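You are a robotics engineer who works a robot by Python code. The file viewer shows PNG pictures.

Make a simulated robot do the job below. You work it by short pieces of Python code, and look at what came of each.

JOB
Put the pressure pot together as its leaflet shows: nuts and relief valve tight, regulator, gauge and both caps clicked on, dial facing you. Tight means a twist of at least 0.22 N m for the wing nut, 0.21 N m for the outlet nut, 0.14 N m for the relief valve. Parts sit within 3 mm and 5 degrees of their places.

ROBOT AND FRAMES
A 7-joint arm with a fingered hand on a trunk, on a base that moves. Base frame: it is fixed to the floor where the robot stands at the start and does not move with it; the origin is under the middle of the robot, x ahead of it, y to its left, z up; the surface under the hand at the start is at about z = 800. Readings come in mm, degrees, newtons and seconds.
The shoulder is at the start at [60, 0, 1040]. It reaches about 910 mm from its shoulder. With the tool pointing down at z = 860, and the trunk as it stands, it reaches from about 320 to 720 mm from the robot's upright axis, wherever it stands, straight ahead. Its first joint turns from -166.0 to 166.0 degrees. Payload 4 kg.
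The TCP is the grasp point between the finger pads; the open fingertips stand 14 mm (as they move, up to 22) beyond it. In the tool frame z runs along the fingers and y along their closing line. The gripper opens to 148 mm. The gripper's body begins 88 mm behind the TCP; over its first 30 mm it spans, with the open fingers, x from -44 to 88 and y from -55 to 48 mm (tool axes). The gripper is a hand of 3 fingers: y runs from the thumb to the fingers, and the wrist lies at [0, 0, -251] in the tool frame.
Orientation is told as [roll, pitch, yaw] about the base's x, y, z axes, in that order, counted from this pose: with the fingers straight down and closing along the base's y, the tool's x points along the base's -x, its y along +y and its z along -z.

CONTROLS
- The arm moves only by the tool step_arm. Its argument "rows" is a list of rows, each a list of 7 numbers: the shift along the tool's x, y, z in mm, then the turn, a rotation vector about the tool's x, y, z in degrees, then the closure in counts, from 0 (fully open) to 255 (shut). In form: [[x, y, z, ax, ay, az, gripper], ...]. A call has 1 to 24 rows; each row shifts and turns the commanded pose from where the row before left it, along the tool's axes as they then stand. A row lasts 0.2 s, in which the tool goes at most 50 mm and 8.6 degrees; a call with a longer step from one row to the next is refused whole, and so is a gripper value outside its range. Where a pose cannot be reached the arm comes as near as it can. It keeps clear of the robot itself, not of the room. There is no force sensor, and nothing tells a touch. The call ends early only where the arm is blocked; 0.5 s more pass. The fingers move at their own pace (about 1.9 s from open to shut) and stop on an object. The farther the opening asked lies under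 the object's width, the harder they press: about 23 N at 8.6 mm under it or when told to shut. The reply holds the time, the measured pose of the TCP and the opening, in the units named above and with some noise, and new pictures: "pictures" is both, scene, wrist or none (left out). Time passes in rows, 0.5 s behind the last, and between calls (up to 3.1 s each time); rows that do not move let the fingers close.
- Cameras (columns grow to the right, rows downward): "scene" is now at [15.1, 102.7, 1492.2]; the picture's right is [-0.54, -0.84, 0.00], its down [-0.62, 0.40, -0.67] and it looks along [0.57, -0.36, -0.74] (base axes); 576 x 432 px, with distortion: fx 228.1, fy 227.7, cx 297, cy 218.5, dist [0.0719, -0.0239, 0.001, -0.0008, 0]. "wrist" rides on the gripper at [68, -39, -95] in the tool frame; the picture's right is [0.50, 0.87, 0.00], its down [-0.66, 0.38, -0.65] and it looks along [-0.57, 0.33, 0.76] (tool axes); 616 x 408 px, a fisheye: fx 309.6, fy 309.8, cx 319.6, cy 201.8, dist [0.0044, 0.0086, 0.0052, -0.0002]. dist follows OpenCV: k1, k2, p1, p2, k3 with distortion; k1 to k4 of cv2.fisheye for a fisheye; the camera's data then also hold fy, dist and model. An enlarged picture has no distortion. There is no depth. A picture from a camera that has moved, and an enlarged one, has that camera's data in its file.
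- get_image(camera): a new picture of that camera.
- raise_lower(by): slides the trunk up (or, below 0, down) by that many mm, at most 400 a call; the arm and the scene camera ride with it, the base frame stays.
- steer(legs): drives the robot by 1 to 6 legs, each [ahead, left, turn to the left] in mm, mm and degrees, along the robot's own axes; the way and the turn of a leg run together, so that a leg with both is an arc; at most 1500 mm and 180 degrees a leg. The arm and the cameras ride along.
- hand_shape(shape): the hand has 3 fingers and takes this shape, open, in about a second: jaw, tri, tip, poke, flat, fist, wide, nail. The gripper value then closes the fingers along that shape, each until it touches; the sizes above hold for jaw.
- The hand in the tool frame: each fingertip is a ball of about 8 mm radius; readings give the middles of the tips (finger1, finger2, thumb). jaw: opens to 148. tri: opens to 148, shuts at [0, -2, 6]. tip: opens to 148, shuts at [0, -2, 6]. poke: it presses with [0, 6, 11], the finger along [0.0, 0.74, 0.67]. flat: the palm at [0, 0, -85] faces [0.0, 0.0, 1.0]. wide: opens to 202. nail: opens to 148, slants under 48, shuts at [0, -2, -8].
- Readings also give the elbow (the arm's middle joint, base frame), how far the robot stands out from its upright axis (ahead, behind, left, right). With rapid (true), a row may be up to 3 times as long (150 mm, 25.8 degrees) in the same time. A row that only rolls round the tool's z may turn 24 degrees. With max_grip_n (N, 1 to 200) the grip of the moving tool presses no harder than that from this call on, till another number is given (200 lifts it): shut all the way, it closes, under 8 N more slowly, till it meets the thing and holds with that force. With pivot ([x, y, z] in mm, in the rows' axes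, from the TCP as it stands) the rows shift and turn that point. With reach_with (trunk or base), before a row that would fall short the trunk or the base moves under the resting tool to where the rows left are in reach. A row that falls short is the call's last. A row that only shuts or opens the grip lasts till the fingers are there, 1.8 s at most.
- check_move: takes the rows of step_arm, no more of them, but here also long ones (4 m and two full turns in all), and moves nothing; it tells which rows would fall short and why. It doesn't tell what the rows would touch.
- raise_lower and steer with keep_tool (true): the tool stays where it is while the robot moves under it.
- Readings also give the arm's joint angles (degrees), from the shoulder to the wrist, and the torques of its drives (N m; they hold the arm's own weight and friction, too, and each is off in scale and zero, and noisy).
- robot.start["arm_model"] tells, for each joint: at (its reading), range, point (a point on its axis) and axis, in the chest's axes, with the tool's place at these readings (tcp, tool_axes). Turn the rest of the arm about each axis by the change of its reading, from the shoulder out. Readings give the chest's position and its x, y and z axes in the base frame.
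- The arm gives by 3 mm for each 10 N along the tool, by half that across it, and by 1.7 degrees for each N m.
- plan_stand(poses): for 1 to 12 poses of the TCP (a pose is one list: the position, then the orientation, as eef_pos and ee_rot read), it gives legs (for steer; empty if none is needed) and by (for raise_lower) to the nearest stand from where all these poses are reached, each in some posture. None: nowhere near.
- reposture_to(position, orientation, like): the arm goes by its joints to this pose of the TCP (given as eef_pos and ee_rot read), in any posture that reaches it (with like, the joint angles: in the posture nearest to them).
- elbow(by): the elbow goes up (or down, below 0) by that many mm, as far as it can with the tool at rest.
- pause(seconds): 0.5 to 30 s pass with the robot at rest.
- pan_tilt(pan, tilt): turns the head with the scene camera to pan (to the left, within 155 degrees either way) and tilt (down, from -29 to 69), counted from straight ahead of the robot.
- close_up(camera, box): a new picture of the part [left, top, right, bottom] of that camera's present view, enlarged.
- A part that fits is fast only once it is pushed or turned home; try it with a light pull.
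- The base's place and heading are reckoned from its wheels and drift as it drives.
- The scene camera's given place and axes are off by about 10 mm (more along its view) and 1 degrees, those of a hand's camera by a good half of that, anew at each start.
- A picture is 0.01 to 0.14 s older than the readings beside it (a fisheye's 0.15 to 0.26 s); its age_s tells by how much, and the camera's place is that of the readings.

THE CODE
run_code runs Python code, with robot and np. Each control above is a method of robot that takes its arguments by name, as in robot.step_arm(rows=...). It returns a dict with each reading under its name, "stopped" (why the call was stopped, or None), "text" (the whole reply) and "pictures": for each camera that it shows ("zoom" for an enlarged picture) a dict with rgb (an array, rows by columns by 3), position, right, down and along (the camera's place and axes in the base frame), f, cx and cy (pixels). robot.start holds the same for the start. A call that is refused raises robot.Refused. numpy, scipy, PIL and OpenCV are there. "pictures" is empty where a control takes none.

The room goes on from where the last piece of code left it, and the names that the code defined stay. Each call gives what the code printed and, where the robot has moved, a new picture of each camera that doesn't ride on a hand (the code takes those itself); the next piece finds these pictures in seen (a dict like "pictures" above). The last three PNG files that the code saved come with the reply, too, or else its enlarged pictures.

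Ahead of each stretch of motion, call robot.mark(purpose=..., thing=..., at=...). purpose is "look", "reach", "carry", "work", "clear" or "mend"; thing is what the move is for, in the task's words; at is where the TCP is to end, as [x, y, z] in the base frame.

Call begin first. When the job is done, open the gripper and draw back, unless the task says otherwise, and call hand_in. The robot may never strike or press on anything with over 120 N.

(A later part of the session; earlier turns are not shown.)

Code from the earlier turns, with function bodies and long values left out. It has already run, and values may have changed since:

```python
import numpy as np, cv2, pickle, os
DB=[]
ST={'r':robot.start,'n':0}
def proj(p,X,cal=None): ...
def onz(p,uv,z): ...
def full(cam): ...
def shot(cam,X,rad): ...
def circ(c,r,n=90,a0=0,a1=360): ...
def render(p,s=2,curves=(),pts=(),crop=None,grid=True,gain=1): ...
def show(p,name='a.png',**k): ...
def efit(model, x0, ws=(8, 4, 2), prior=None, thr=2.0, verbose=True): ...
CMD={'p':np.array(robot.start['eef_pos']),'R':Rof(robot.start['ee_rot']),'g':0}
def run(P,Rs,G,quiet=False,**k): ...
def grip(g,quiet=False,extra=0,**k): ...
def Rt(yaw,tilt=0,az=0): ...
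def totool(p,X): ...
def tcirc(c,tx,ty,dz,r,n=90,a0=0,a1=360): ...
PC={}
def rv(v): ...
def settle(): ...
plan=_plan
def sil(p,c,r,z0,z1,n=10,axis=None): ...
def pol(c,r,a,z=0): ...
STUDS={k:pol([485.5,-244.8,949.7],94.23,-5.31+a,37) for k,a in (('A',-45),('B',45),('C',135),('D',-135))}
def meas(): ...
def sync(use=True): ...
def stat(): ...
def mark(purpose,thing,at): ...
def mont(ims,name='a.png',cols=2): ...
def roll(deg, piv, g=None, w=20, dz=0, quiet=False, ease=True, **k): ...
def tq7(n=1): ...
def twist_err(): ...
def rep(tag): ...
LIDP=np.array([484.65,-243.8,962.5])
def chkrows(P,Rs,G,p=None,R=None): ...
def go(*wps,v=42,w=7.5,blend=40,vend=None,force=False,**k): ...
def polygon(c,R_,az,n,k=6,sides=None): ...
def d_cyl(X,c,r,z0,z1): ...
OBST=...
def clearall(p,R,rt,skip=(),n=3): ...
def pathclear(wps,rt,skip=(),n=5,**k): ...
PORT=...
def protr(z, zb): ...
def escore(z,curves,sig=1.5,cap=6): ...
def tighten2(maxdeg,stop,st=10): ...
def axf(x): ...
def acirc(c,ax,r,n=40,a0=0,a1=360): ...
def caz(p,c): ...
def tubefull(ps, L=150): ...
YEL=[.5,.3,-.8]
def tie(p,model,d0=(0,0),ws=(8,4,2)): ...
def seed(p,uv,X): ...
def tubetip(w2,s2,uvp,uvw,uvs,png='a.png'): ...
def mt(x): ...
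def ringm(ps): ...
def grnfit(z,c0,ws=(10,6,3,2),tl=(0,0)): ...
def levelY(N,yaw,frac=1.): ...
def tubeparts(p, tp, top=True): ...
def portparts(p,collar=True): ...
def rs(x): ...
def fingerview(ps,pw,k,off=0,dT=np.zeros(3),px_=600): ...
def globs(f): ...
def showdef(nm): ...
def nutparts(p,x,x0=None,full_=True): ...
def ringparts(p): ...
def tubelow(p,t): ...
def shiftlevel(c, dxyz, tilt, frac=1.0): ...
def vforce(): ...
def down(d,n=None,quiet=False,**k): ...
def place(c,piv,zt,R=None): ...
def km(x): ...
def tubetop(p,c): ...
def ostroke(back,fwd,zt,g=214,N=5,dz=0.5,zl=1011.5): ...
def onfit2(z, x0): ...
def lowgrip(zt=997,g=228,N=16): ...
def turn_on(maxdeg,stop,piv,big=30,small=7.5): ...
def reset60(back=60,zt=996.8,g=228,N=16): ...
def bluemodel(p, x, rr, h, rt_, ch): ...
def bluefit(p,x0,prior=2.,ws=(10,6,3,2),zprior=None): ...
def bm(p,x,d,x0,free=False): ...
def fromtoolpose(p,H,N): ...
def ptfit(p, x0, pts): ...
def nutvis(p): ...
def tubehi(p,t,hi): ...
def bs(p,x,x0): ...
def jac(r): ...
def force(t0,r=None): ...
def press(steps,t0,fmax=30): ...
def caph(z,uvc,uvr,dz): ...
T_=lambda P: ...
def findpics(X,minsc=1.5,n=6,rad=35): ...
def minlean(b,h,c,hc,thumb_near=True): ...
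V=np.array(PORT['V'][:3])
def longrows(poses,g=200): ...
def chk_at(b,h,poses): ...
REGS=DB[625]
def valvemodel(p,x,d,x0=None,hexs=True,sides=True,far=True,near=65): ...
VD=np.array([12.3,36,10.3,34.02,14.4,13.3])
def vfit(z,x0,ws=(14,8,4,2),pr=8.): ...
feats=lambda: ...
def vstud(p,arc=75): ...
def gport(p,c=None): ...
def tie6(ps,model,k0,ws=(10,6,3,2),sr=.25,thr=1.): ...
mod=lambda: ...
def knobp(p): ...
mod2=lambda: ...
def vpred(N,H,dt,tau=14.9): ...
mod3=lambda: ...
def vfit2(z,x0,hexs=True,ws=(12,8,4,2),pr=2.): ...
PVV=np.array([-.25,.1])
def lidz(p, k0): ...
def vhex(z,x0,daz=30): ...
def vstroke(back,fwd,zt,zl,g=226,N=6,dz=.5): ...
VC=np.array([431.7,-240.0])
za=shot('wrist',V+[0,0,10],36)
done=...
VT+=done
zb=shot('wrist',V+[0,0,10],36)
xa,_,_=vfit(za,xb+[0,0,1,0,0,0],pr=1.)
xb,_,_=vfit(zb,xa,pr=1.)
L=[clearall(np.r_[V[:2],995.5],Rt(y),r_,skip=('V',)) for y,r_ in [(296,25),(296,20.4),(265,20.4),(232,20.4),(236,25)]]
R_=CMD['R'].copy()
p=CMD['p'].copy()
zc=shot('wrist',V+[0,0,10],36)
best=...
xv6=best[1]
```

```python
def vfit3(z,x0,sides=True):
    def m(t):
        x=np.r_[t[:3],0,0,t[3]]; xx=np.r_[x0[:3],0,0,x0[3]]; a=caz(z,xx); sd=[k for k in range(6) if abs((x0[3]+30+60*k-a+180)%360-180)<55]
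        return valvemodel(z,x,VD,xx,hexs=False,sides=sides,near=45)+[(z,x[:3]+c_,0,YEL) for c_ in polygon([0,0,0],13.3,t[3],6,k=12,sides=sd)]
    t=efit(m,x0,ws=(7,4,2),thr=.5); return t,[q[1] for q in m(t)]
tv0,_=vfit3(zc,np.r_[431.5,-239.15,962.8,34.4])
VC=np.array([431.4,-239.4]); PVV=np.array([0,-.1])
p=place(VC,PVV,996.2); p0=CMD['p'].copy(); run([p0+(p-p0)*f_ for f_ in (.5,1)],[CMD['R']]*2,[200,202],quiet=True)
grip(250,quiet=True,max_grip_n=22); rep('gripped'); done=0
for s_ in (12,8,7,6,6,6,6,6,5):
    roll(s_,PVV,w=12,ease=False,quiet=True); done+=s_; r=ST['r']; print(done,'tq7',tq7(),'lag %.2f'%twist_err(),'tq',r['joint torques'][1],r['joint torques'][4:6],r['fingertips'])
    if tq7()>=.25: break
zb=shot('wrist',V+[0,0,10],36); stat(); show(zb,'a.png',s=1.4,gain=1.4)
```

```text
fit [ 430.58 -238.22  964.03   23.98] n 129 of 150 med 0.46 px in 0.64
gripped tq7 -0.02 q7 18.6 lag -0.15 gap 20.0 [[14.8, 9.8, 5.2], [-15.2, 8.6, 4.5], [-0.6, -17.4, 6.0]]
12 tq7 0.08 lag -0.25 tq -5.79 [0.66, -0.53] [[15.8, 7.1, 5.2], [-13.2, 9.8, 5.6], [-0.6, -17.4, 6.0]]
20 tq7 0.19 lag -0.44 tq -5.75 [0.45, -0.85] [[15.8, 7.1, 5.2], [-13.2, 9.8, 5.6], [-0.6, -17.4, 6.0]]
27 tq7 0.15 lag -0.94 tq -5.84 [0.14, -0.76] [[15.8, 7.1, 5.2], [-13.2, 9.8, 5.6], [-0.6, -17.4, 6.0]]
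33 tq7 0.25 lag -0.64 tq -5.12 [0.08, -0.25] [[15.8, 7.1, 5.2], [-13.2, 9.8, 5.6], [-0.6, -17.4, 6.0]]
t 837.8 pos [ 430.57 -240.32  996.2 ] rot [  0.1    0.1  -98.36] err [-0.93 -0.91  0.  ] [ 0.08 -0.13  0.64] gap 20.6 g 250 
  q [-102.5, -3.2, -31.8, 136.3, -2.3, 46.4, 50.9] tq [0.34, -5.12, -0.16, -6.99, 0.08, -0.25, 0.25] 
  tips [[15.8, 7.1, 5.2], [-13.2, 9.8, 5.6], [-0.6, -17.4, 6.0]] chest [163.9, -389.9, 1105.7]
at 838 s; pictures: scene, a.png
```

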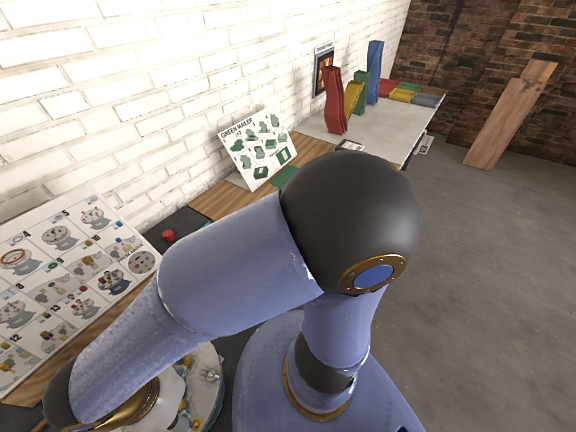

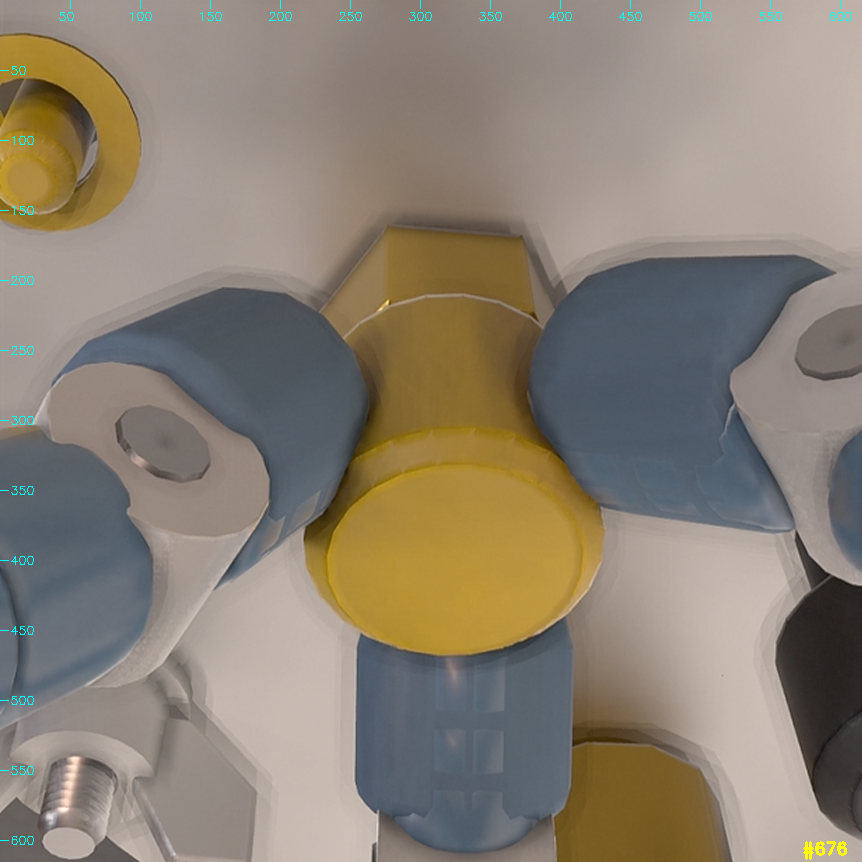

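```python
roll(5,PVV,w=12,ease=False,quiet=True); print(tq7(),twist_err()); settle(); print(tq7(),twist_err())
zb=shot('wrist',V+[0,0,10],36)
mark('clear','relief valve',np.r_[V[:2],1060])
roll(-10,PVV,w=5,ease=False,g=[224,196],quiet=True); grip(196,quiet=True); settle()
zc=shot('wrist',V+[0,0,10],36)
tb,cb=vfit3(zb,np.r_[431.7,-239.3,963.6,12],sides=False); tc,cc=vfit3(zc,np.r_[431.3,-239.3,963.6,12]); stat()
mont([render(zb,s=1.4,gain=1.4,curves=cb),render(zc,s=1.4,gain=1.4,curves=cc)],'a.png')
```

```text
0.32 -0.34497346762963554
0.3 -0.54505697724274
fit [ 431.83 -238.05  964.69    0.69] n 102 of 130 med 0.35 px in 0.68
fit [ 431.5  -238.7   963.54    0.71] n 127 of 150 med 0.39 px in 0.69
t 841.0 pos [ 431.45 -238.41  998.5 ] rot [  0.    -0.1  -93.86] err [-0.05  0.99  2.3 ] [-0.1  -0.01  0.15] gap 33.7 g 196 
  q [-101.9, -3.0, -31.1, 135.9, -2.2, 46.8, 46.4] tq [0.05, -4.86, 0.07, -5.61, -0.02, 0.03, -0.01] 
  tips [[21.4, 12.0, 5.9], [-21.3, 12.7, 6.2], [0.7, -24.7, 6.1]] chest [164.0, -389.8, 1105.7]
at 841 s; pictures: scene, a.png
```

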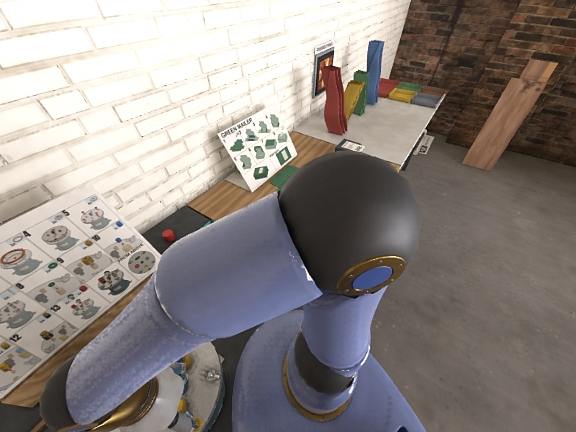

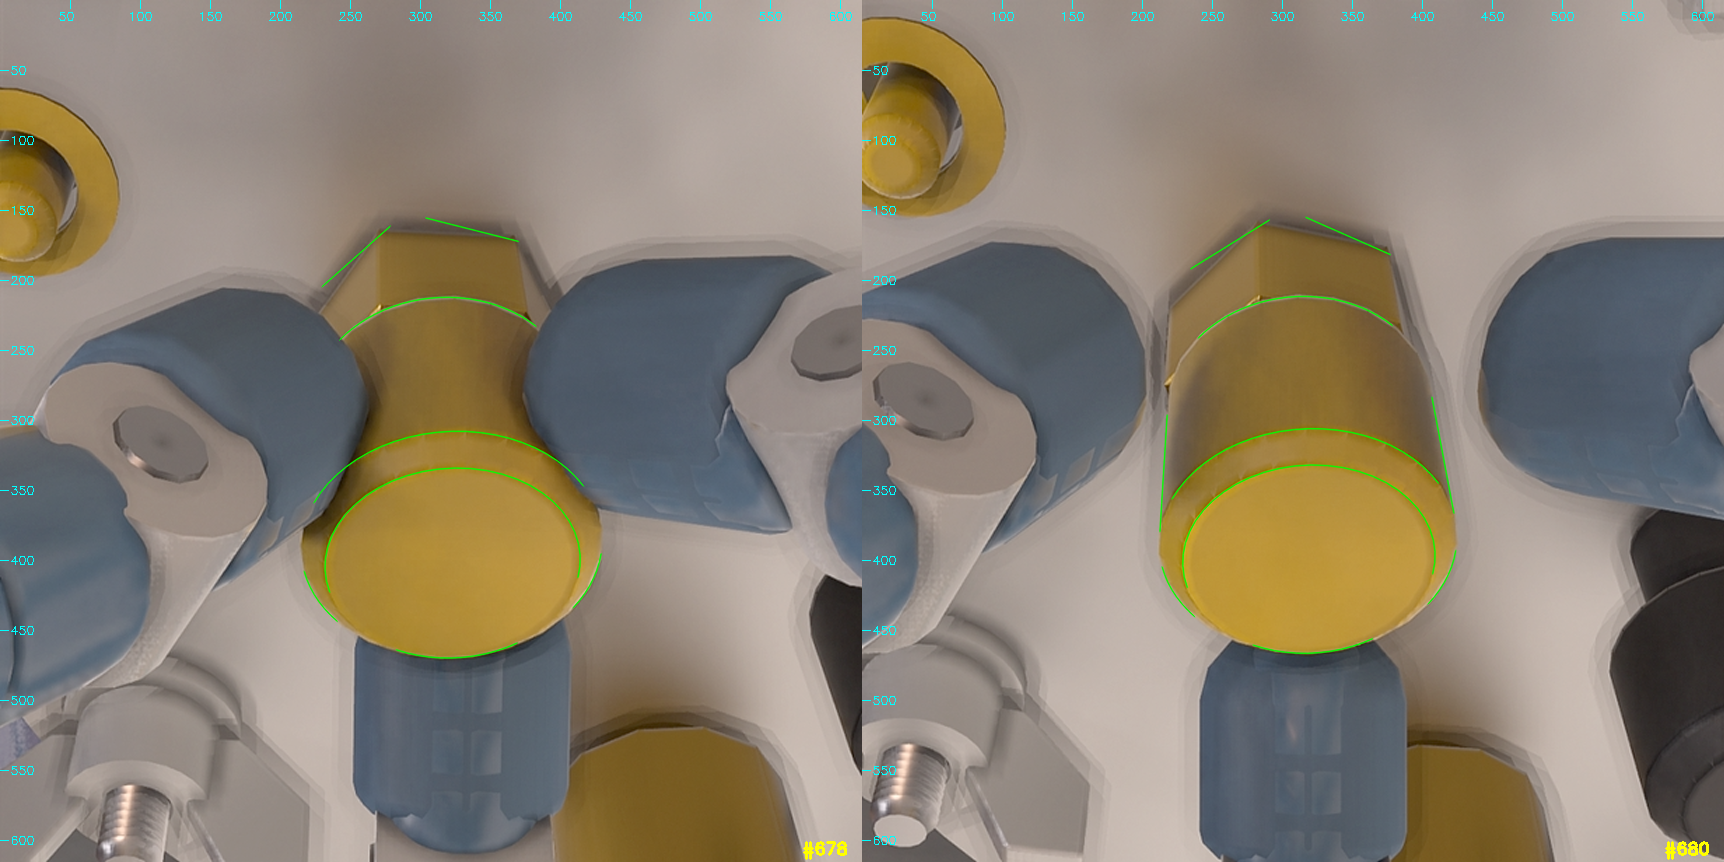

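```python
for i,uv,c_ in [(674,(285,165),(431.0,-238.7,963.6)),(676,(277,162),(431.7,-238.4,964)),(678,(272,165),(431.8,-238.1,964.6)),(680,(287,160),(431.5,-238.7,963.5))]:
    X=onz(DB[i],np.array([uv],float),c_[2])[0]-c_; print(i,'corner az %.1f r %.1f'%(np.degrees(np.arctan2(X[1],X[0]))%60,np.hypot(*X[:2])))
OBST['relief']=(V[:2],13.3,963,999.5); OBST.pop('V')
def regmodel(p,x,d,x0=None,parts='all'):
    # x: bottom centre xyz, tilt x,y; d: base r, seam h, base h, top r, chamfer foot h, top h, flat r
    rb,hs,hb,rr,hc,h,rt_=d; x0=x if x0 is None else x0; a=caz(p,x0); ax=rv([x[3],x[4],0])@[0,0,1.]
    T=lambda dz,r,n,a0,a1:tcirc(x[:3],x[3],x[4],dz,r,n,a+a0,a+a1)
    out=[(p,T(h,rt_,30,-100,100),0),(p,T(hc,rr,24,-50,50),0),(p,T(h,rt_,14,145,215),0,YEL),(p,T(hc,rr,8,97,122),0,YEL),(p,T(hc,rr,8,238,263),0,YEL)]
    w_=75 if parts=='all' else 30
    out+=[(p,T(hb,rr,24,-w_,w_),0,YEL),(p,T(0,rb,24,-w_*1.1,w_*1.1),0),(p,T(hb,rb,24,-w_,w_),0),(p,T(hs,rb,24,-w_,w_),0)]
    if parts=='all': out+=[(p,s_,0,YEL) for s_ in sil(p,x[:3],rr,hb+5,hc-1,8,ax)]+[(p,s_,0) for s_ in sil(p,x[:3],rb,2,hb-2,8,ax)]
    return out
p1=REGS; c0=onz(p1,np.array([[242.,187]]),849)[0]; print(c0)
t=efit(lambda t:regmodel(p1,np.r_[t[:2],800.4,0,0],t[2:],np.r_[c0[:2],800,0,0]),np.r_[c0[:2],17.5,17,27,14,47,48.5,12.5],ws=(10,6,3,2),thr=.3)
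show(p1,'a.png',s=3.5,crop=[150,90,440,350],gain=1.6,curves=[q[1] for q in regmodel(p1,np.r_[t[:2],800.4,0,0],t[2:])])
```

```text
674 corner az 35.7 r 12.8
676 corner az 14.0 r 12.3
678 corner az 13.2 r 12.2
680 corner az 11.5 r 12.0
[ 737.7  -308.81  849.  ]
fit [ 736.28 -308.99   16.89   17.82   30.57   13.89   50.47   50.38   13.87] n 205 of 212 med 0.26 px in 0.83
at 841 s; pictures: a.png
```

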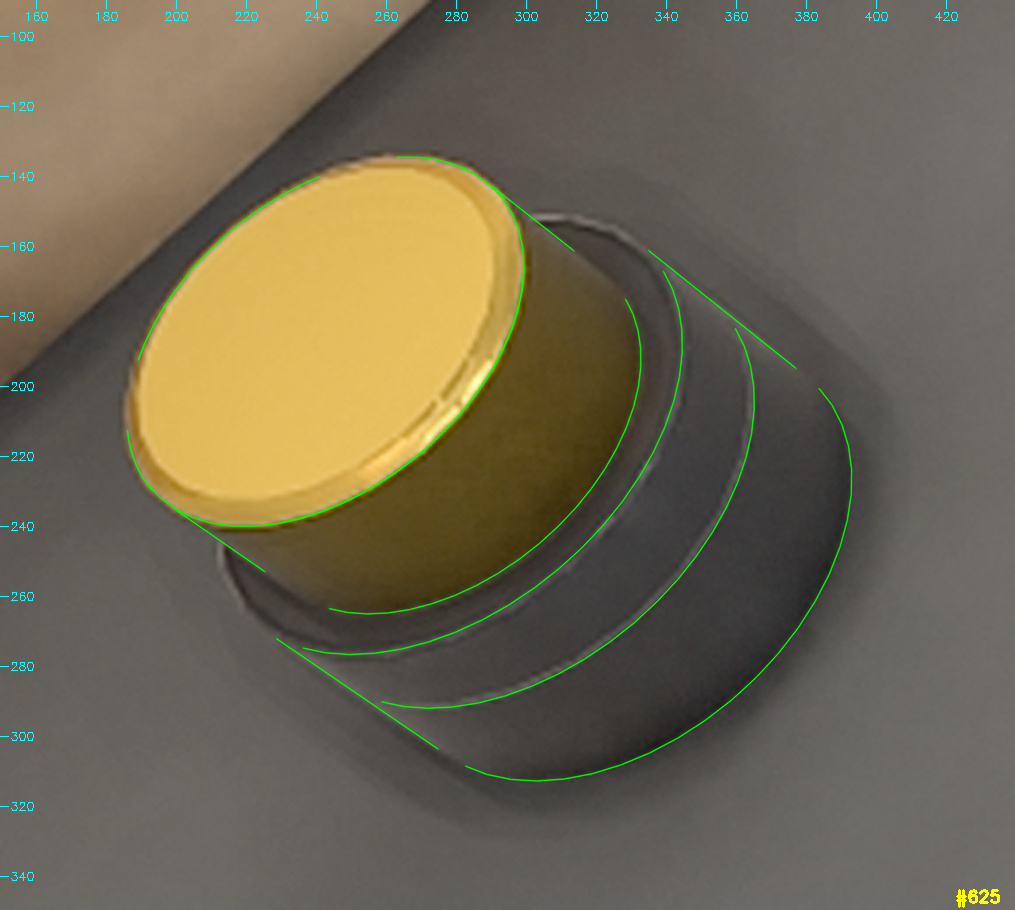

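```python
RG=np.r_[t[:2],800.4]; RD=np.array([16.9,17.8,30.3,13.9,50.0,51.2,12.7]); RR_=Rt(265)
OBST['reg']=(RG[:2],17,800,852)
p0=CMD['p'].copy()
wps=[(p0+[0,0,56],None,196),([600,-262,1060],RR_,180),([712,-302,1010],RR_,176),(RG+[-3,0,125],RR_,176),(RG+[0,0,80],RR_,176)]
print(pathclear(wps+[(RG+[0,0,47],RR_,182)],None,skip=('reg',),blend=35)); 
mark('reach','regulator',RG+[0,0,47])
go(*wps,blend=35,vend=5); settle(); sync()
z=shot('wrist',RG+[0,0,28],42)
c0=np.r_[RG,0,0]
t=efit(lambda t:regmodel(z,np.r_[t[:2],800.8,0,0],t[2:],c0),np.r_[RG[:2],RD],ws=(14,8,4,2),thr=.3,prior=lambda t:(t[2:]-RD)/.5)
show(z,'a.png',s=1.5,gain=1.6,curves=[q[1] for q in regmodel(z,np.r_[t[:2],800.8,0,0],t[2:])])
s_=shot('scene',[486,-245,985],120); show(s_,'b.png',s=2)
```

```text
15 [(7.0, 'relief'), (12.1, 'leaflet'), (14.7, 'tube'), (25.2, 'onut'), (25.8, 'knob')]
[(7.0, 'relief'), (12.1, 'leaflet'), (14.7, 'tube'), (25.2, 'onut'), (25.8, 'knob')]
t 844.2 pos [ 736.25 -308.52  881.3 ] rot [ -0.1   -0.1  -94.86] err [-0.04  0.47  0.9 ] [-0.09  0.11  0.14] gap 44.8 g 176 
  q [-62.1, 49.2, -30.8, 85.9, 29.0, 53.1, -2.6] tq [-0.25, -17.8, -3.02, -5.12, 0.02, -0.01, 0.01] 
  tips [[27.2, 15.7, 6.4], [-25.8, 15.4, 5.7], [-0.3, -30.8, 5.7]] chest [164.5, -390.0, 1105.5] 
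fit [ 737.9  -309.52   16.77   18.14   30.     13.79   50.29   50.28   13.8 ] n 204 of 212 med 0.34 px in 0.80
at 845 s; pictures: scene, a.png, b.png
```

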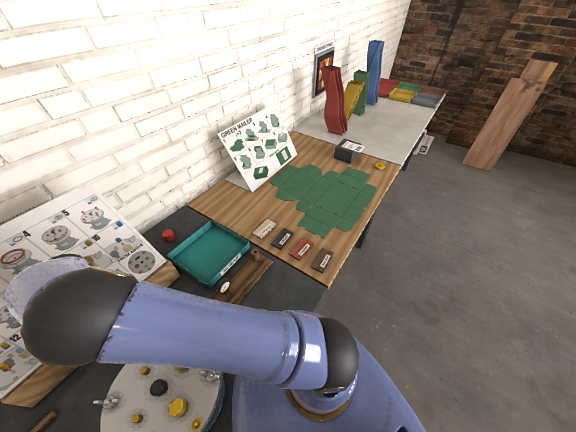

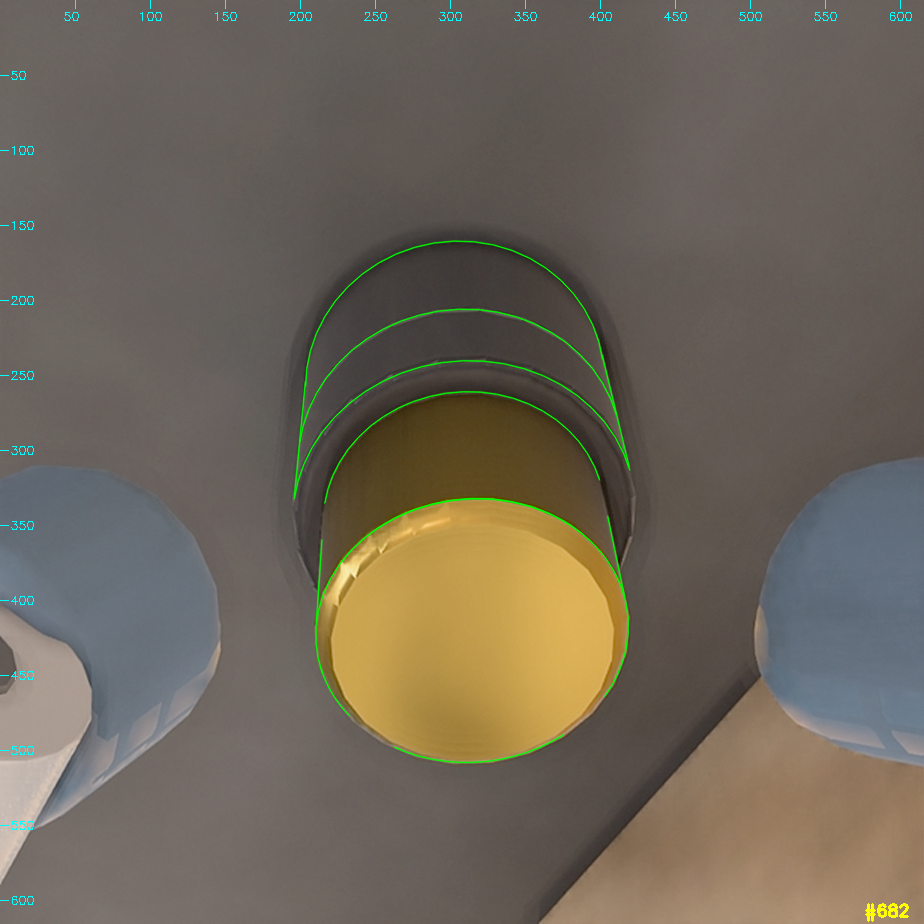

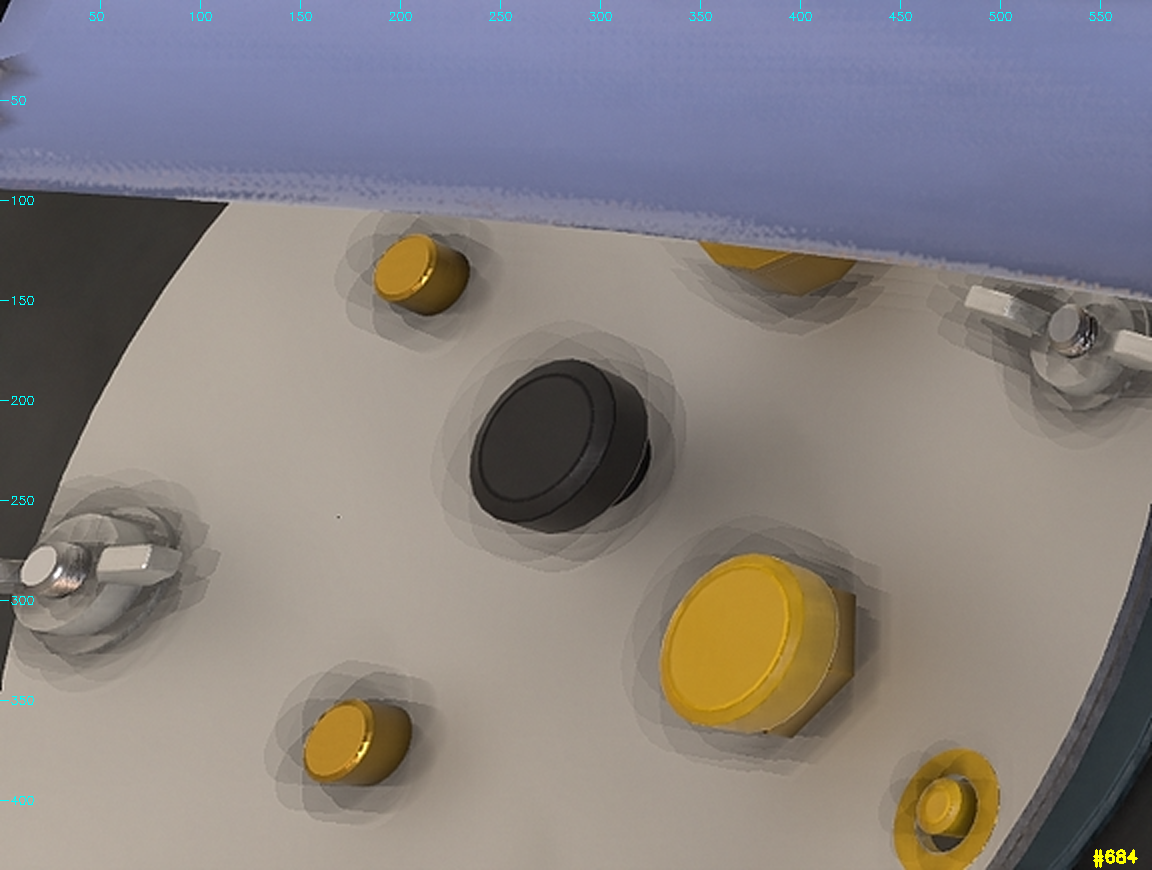

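```python
RD=np.array([16.85,18.1,30.0,13.85,50.3,51.9,12.3]); RG=np.r_[t[:2],800.8]
pg=place(RG,[-.2,-.3],847.6,RR_)
go((pg+[0,0,12],RR_,182),(pg,RR_,190),v=12,vend=3,blend=5,quiet=True)
grip(232,max_grip_n=14); settle()
z=shot('wrist',RG+[0,0,28],42)
def regfit(z,x0,ws=(10,6,3,2),pr=3.):
    x=efit(lambda x:regmodel(z,x,RD,x0,parts='held'),x0,ws=ws,thr=.3,prior=lambda x:(x[3:]-x0[3:])/pr)
    H=totool(z,x[:3]); N=(rv([x[3],x[4],0])@[0,0,1.])@z['TR']; print('tool bottom',H,'axis',np.round(N,3)); return x,H,N
xr,RH,RN_=regfit(z,np.r_[RG,0,0])
show(z,'a.png',s=1.5,gain=1.6,curves=[q[1] for q in regmodel(z,xr,RD,parts='held')])
```

```text
t 847.3 pos [ 737.75 -308.7   848.7 ] rot [ -0.1   -0.1  -94.86] err [-0.47  0.64  1.1 ] [-0.09  0.11  0.14] gap 26.8 g 232 
  q [-60.8, 52.6, -28.9, 85.7, 30.2, 49.7, -3.4] tq [0.12, -18.12, -3.26, -5.32, 0.0, 0.06, -0.01] 
  tips [[15.8, 8.4, 4.9], [-16.2, 9.6, 5.8], [-0.5, -20.7, 5.4]] chest [164.6, -390.0, 1105.5] 
fit [ 738.56 -308.4   802.02    0.65   -0.82] n 165 of 180 med 0.38 px in 0.70
tool bottom [ 0.97  0.26 45.58] axis [-0.01 -0.01 -1.  ]
at 848 s; pictures: scene, a.png
```

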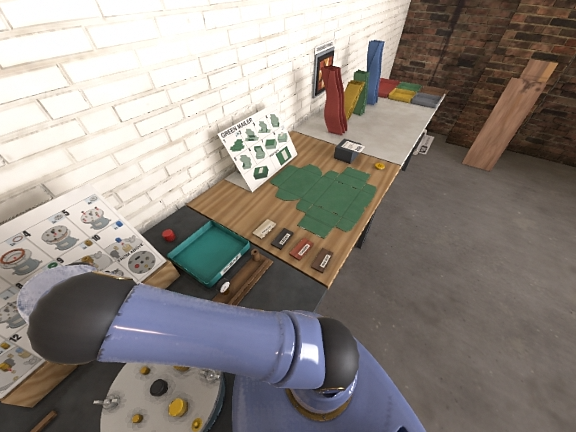

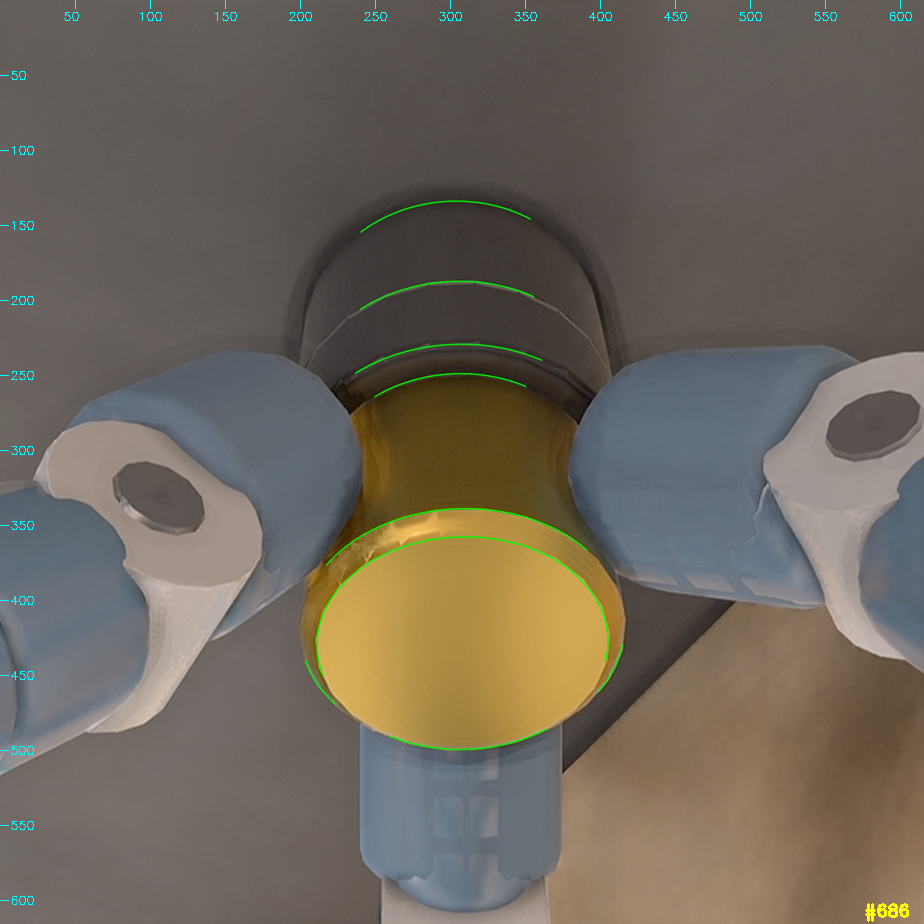

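```python
RP=np.r_[PORT['R'][:2],979.3]; RH=np.array([.3,.3,46.2]); RR2=Rt(275)
hov=RP+[1.6,-.8,14.5]-RR2@RH; p0=CMD['p'].copy()
wps=[(p0+[-6,2,70],None,232),([690,-280,1045],Rt(268),232),([570,-220,1075],Rt(272),232),(hov+[0,0,22],RR2,232),(hov,RR2,232)]
print(pathclear(wps,21,skip=('reg','table'),blend=35,v=38))
P_,Rs_,G_=plan(wps,blend=35,v=38); B_=np.array([a_+b_@RH for a_,b_ in zip(P_,Rs_)])
print({k_:round(float(np.min([d_cyl(B_+[0,0,0],OBST[k_][0],OBST[k_][1]+17,*OBST[k_][2:])])),1) for k_ in ('flange','wnB','wnA','knob','G','tube')}, chkrows(P_,Rs_,G_))
mark('carry','regulator',RP+[0,0,30])
go(*wps,blend=35,v=38,vend=3); settle(); sync()
z=shot('wrist',RP+[0,0,28],48); s2=shot('scene',RP+[0,0,18],42)
x0=fromtoolpose(z,RH,RN_); xr,RH2,RN2=regfit(z,x0)
mont([render(z,s=1.4,gain=1.5,curves=[q[1] for q in regmodel(z,xr,RD,parts='held')]+[circ([*RP[:2],962.6],5.95)]),render(s2,s=1.7,curves=[circ(RP,5),circ([*RP[:2],962.6],5.95),circ(xr[:3],16.85)])],'a.png')
show(full('wrist'),'b.png',s=2)
```

```text
14 [(16.3, 'leaflet'), (32.4, 'knob'), (44.8, 'wnC'), (47.5, 'R'), (48.7, 'relief')]
[(16.3, 'leaflet'), (32.4, 'knob'), (44.8, 'wnC'), (47.5, 'R'), (48.7, 'relief')]
{'flange': 30.8, 'wnB': 29.8, 'wnA': 68.8, 'knob': 21.5, 'G': 47.9, 'tube': 76.2} every row is in reach
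t 851.0 pos [ 489.55 -193.56 1040.3 ] rot [  0.    -0.2  -85.06] err [-1.21 -0.56  0.3 ] [-0.2  -0.02 -0.06] gap 26.9 g 232 
  q [-99.5, 5.9, -31.5, 118.2, 3.4, 56.9, 31.5] tq [0.5, -8.46, -0.57, -6.53, 0.06, 0.03, -0.05] 
  tips [[15.8, 8.4, 4.9], [-16.7, 9.5, 5.3], [-0.5, -20.7, 5.4]] chest [164.4, -390.0, 1105.9] 
fit [ 490.55 -192.28  994.62    0.55   -0.27] n 162 of 180 med 0.35 px in 0.70
tool bottom [ 0.81  0.   45.45] axis [-0.01 -0.01 -1.  ]
montage scaled 0.9448416751787538
at 852 s; pictures: scene, a.png, b.png
```

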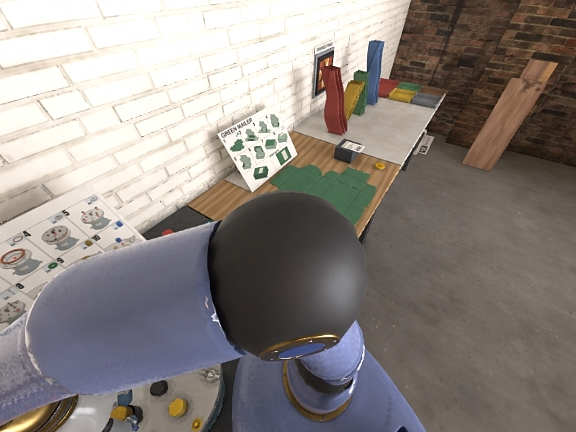

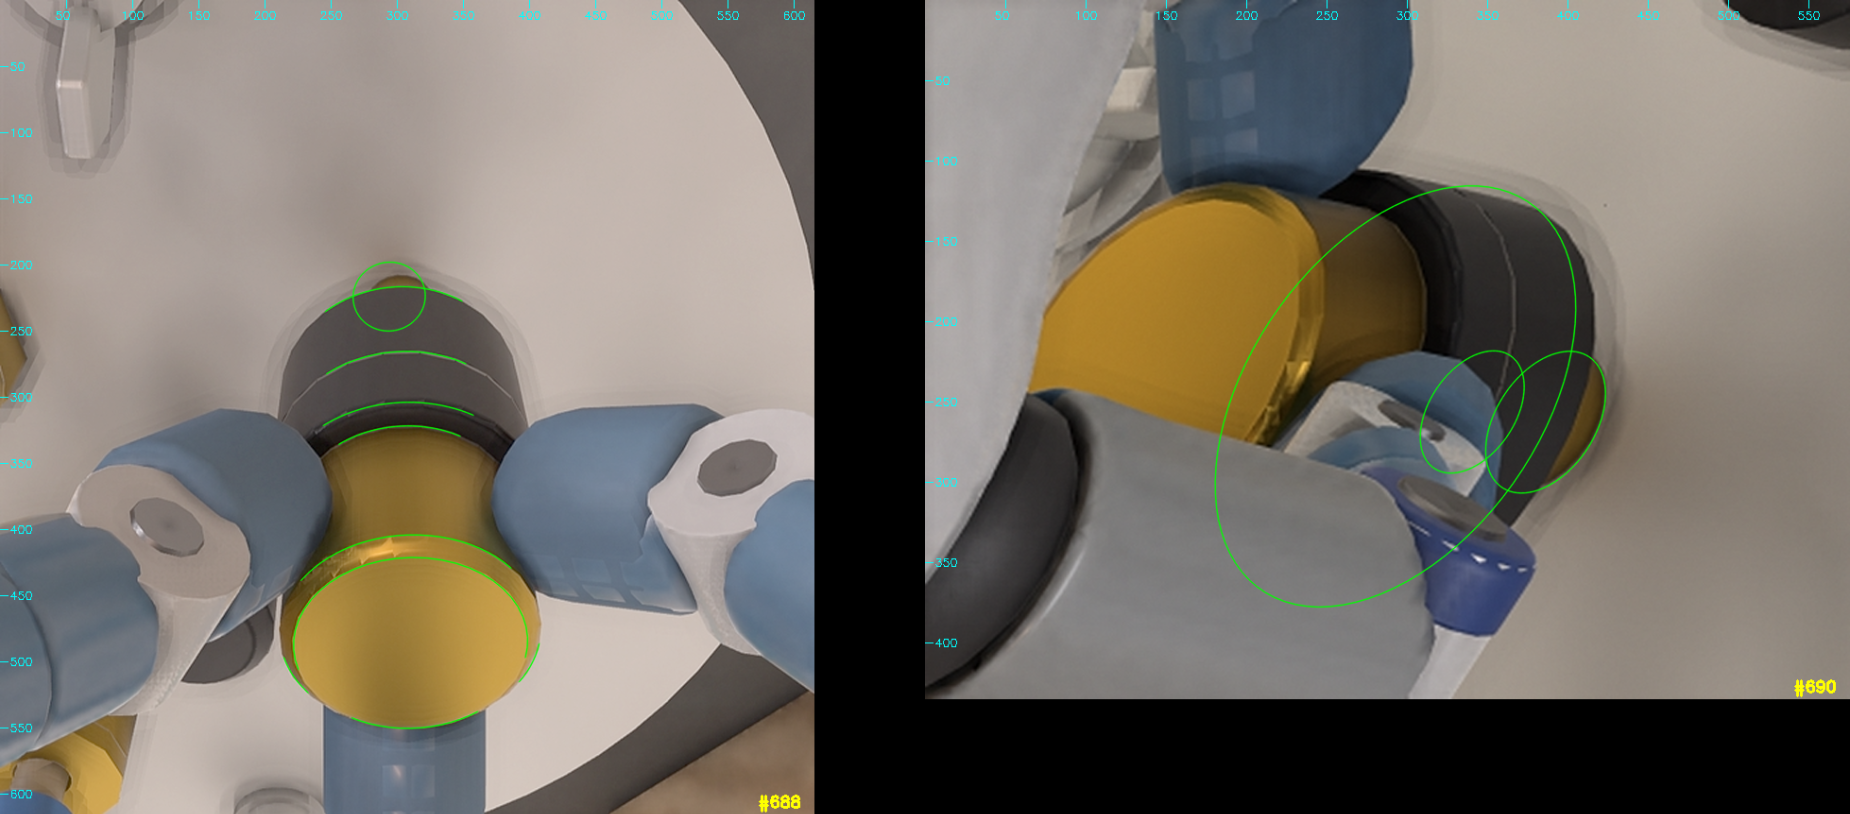

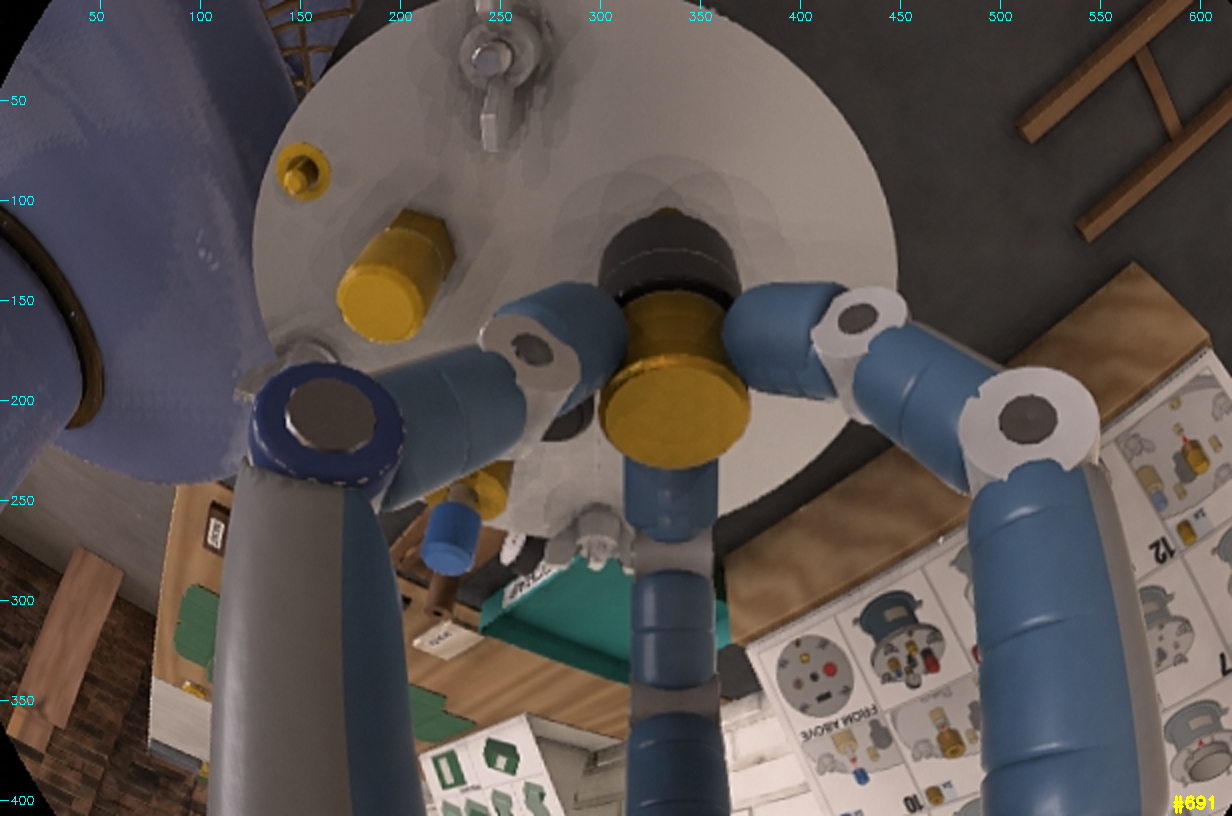

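```python
def rimshots(azs,half=18,rad=42):
    return [(shot('wrist',pol(LIDP,110,a_),rad),a_-half,a_+half) for a_ in azs]
def rimparts(RS): return [(p_,circ(LIDP,110.19,30,a0,a1),0) for p_,a0,a1 in RS]
RS=rimshots((65,100,165,195)); RS+=[(z,circ_a[0],circ_a[1]) for circ_a in [(-15,12)]]
zp=shot('wrist',[*RP[:2],962.6],16); zc_=shot('wrist',STUDS['C'],16)
def portfoot(p,c,arc): a=caz(p,c); return [(p,circ([c[0],c[1],962.6],5.95,20,a-arc,a+arc),0,YEL)]
mod=lambda:rimparts(RS)+portfoot(zp,RP,36)+[(zc_,circ(STUDS['C'],2.95,20),0)]
d0=(np.r_[RP[:2],962.6]-onz(z,proj(z,[*RP[:2],962.6])+[8.5,10],962.6)[0])[:2]; print(d0)
k=tie6(z,mod,np.r_[0,0,0,d0,-1],ws=(22,12,6,3))
sp=shot('scene',[*RP[:2],962.6],16); sv=shot('scene',(V+np.r_[LIDP[:2],985])/2,45)
def valvetop(p): c=np.r_[V[:2],962.8]; a=caz(p,c); return [(p,circ(c+[0,0,34],12.3,40,a+95,a+265),0,YEL)]+[(p,s_,0,YEL) for s_ in sil(p,c,12.3,979,995,8)]
ds=tie(sp,lambda:portfoot(sp,RP,50),ws=(8,4,2))
xr0=np.r_[CMD['p']+k[3:]+rv(k[:3])@CMD['R']@RH2,xr[3:]+k[:2]]
def regscene(p,x):
    a=caz(p,xr0); ax=rv([x[3],x[4],0])@[0,0,1.]; T=lambda dz,r,n,a0,a1:tcirc(x[:3],x[3],x[4],dz,r,n,a+a0,a+a1)
    return [(p,T(0,16.85,30,-10,85),0),(p,T(18.1,16.85,20,15,80),0),(p,T(30,13.85,20,15,75),0,YEL),(p,T(51.9,12.3,30,20,130),0)]
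xs=efit(lambda x:regscene(s2,x),xr0,ws=(16,8,4,2),thr=.5,prior=lambda x:np.r_[(x[2]-xr0[2])/.1,(x[3:]-xr0[3:])/.3])
print('wrist',xr0[:3]-RP,xr0[3:],'scene',xs[:3]-RP,xs[3:],'az',caz(z,RP),caz(s2,RP))
mont([render(zp,s=1,gain=1.4,curves=[q[1] for q in portfoot(zp,RP,36)]),render(sp,s=1.07,curves=[q[1] for q in portfoot(sp,RP,50)]),render(s2,s=1.07,curves=[q[1] for q in regscene(s2,xs)])]+[render(p_,s=1,curves=[circ(LIDP,110.19,30,a0,a1)]) for p_,a0,a1 in RS[:3]],'a.png',3)
```

```text
[-2.9   0.78]
fit [-0.31 -0.07  1.22 -3.82  1.01 -0.74] n 168 of 190 med 0.22 px in 0.90
fit [-0.42  0.06] n 20 of 20 med 0.22 px in 1.00
fit [ 487.78 -192.24  993.88    0.46   -0.26] n 101 of 100 med 0.26 px in 0.85
wrist [-2.66  0.37 14.57] [ 0.24 -0.33] scene [-1.66 -0.36 14.58] [ 0.46 -0.26] az 132.22299167659546 -158.08750305144488
at 852 s; pictures: a.png
```

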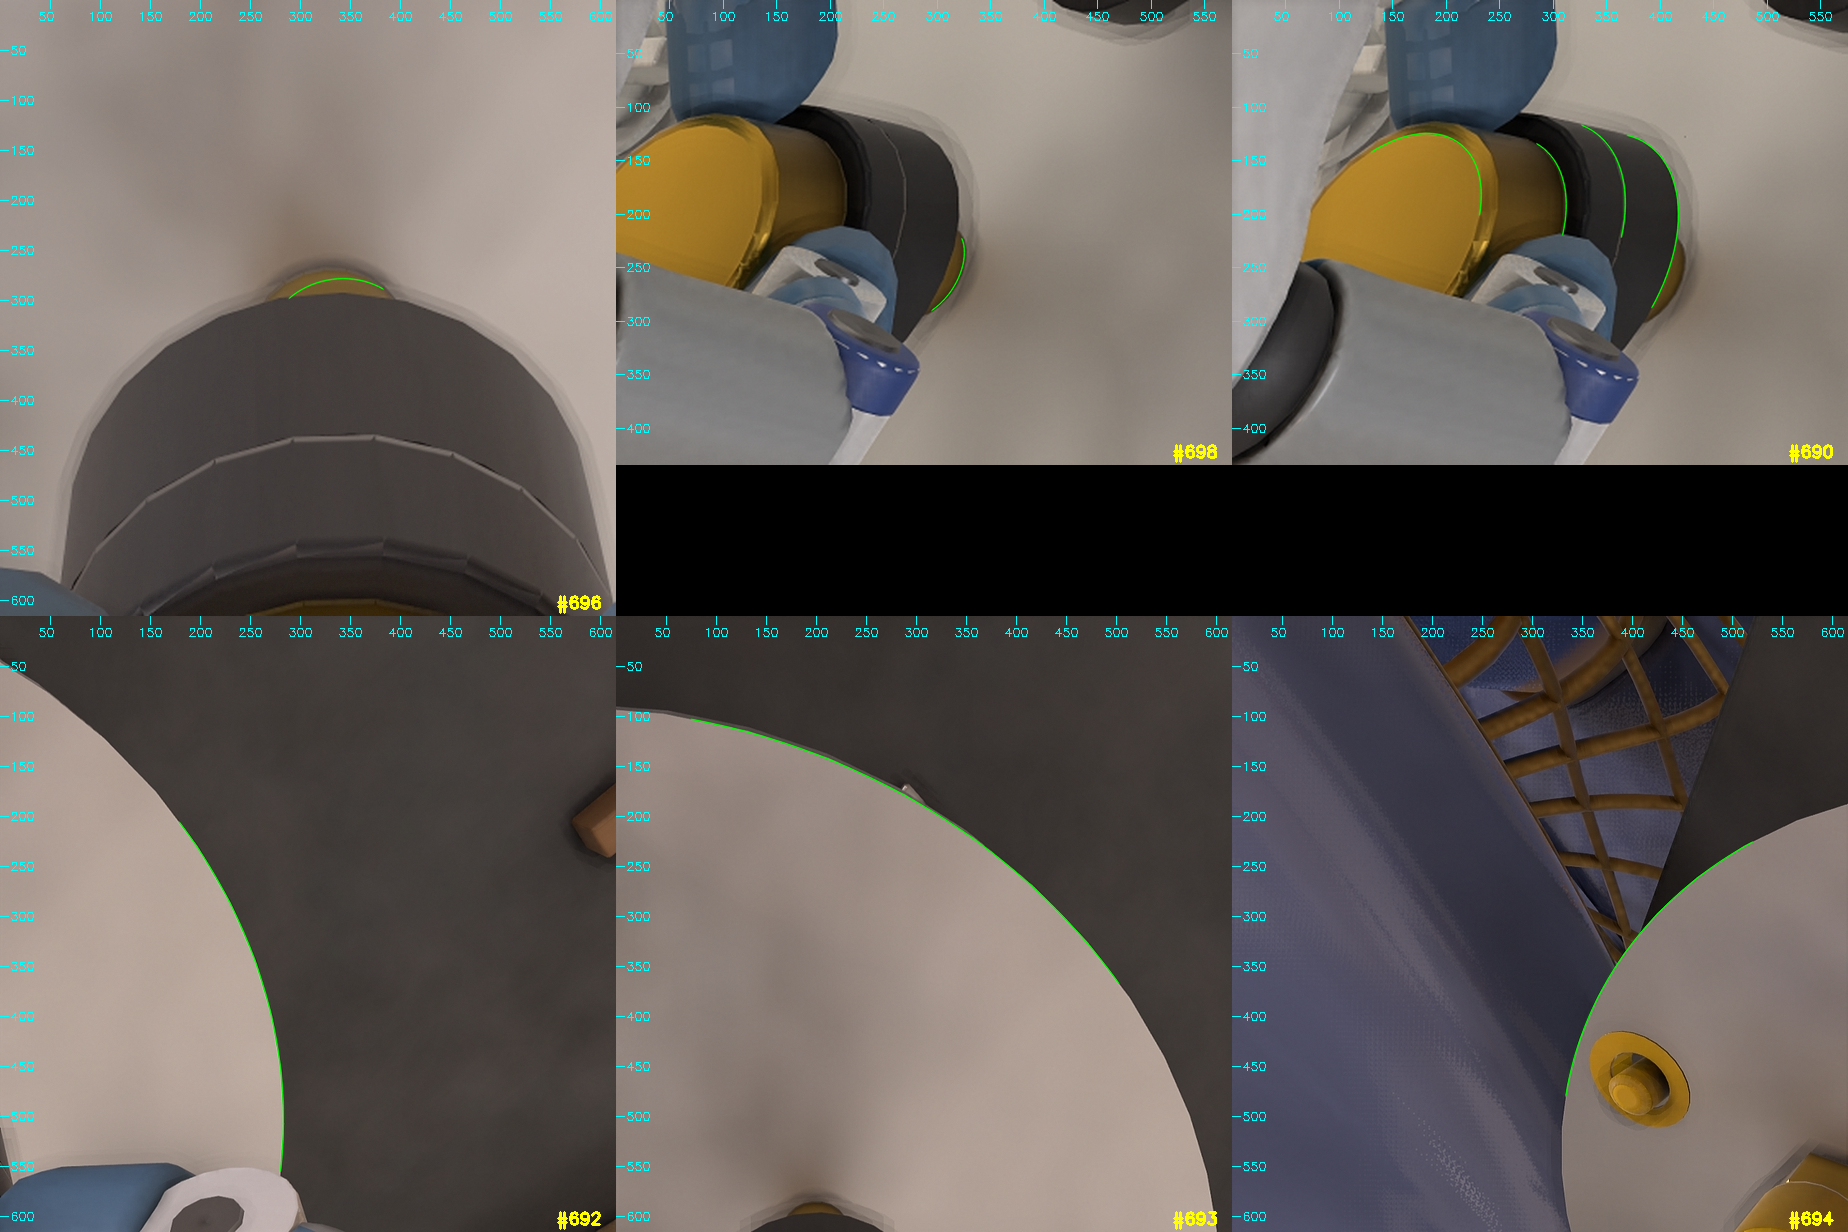

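```python
key=(z['cam'],z['n'])
def mm(d): PC[key]=np.r_[-.3,-.07,0,d[0],d[1],-.74]; return portfoot(zp,RP,42)
d=efit(mm,[-2.6,.6],ws=(14,8,4,2),thr=.5); mm(d); k=PC[key].copy()
xr0=np.r_[CMD['p']+k[3:]+rv(k[:3])@CMD['R']@RH2,xr[3:]+k[:2]]
xj=efit(lambda x:regscene(s2,x)*2+regmodel(z,x,RD,xr0,parts='held'),xr0,ws=(8,4,2),thr=.4)
print('wrist',xr0[:3]-RP,'scene',xs[:3]-RP,'joint',xj[:3]-RP,xj[3:])
mont([render(zp,s=1.4,gain=1.4,curves=[q[1] for q in portfoot(zp,RP,42)]+[q[1] for q in regmodel(z,xj,RD,xr0,parts='held')]),render(s2,s=1.6,curves=[q[1] for q in regscene(s2,xj)])],'a.png')
```

```text
fit [-2.76  1.08] n 20 of 20 med 0.17 px in 0.95
fit [ 488.37 -191.94  992.38    0.51   -0.05] n 340 of 380 med 0.40 px in 0.72
wrist [-1.59  0.44 14.58] scene [-1.66 -0.36 14.58] joint [-1.07 -0.06 13.08] [ 0.51 -0.05]
at 852 s; pictures: a.png
```

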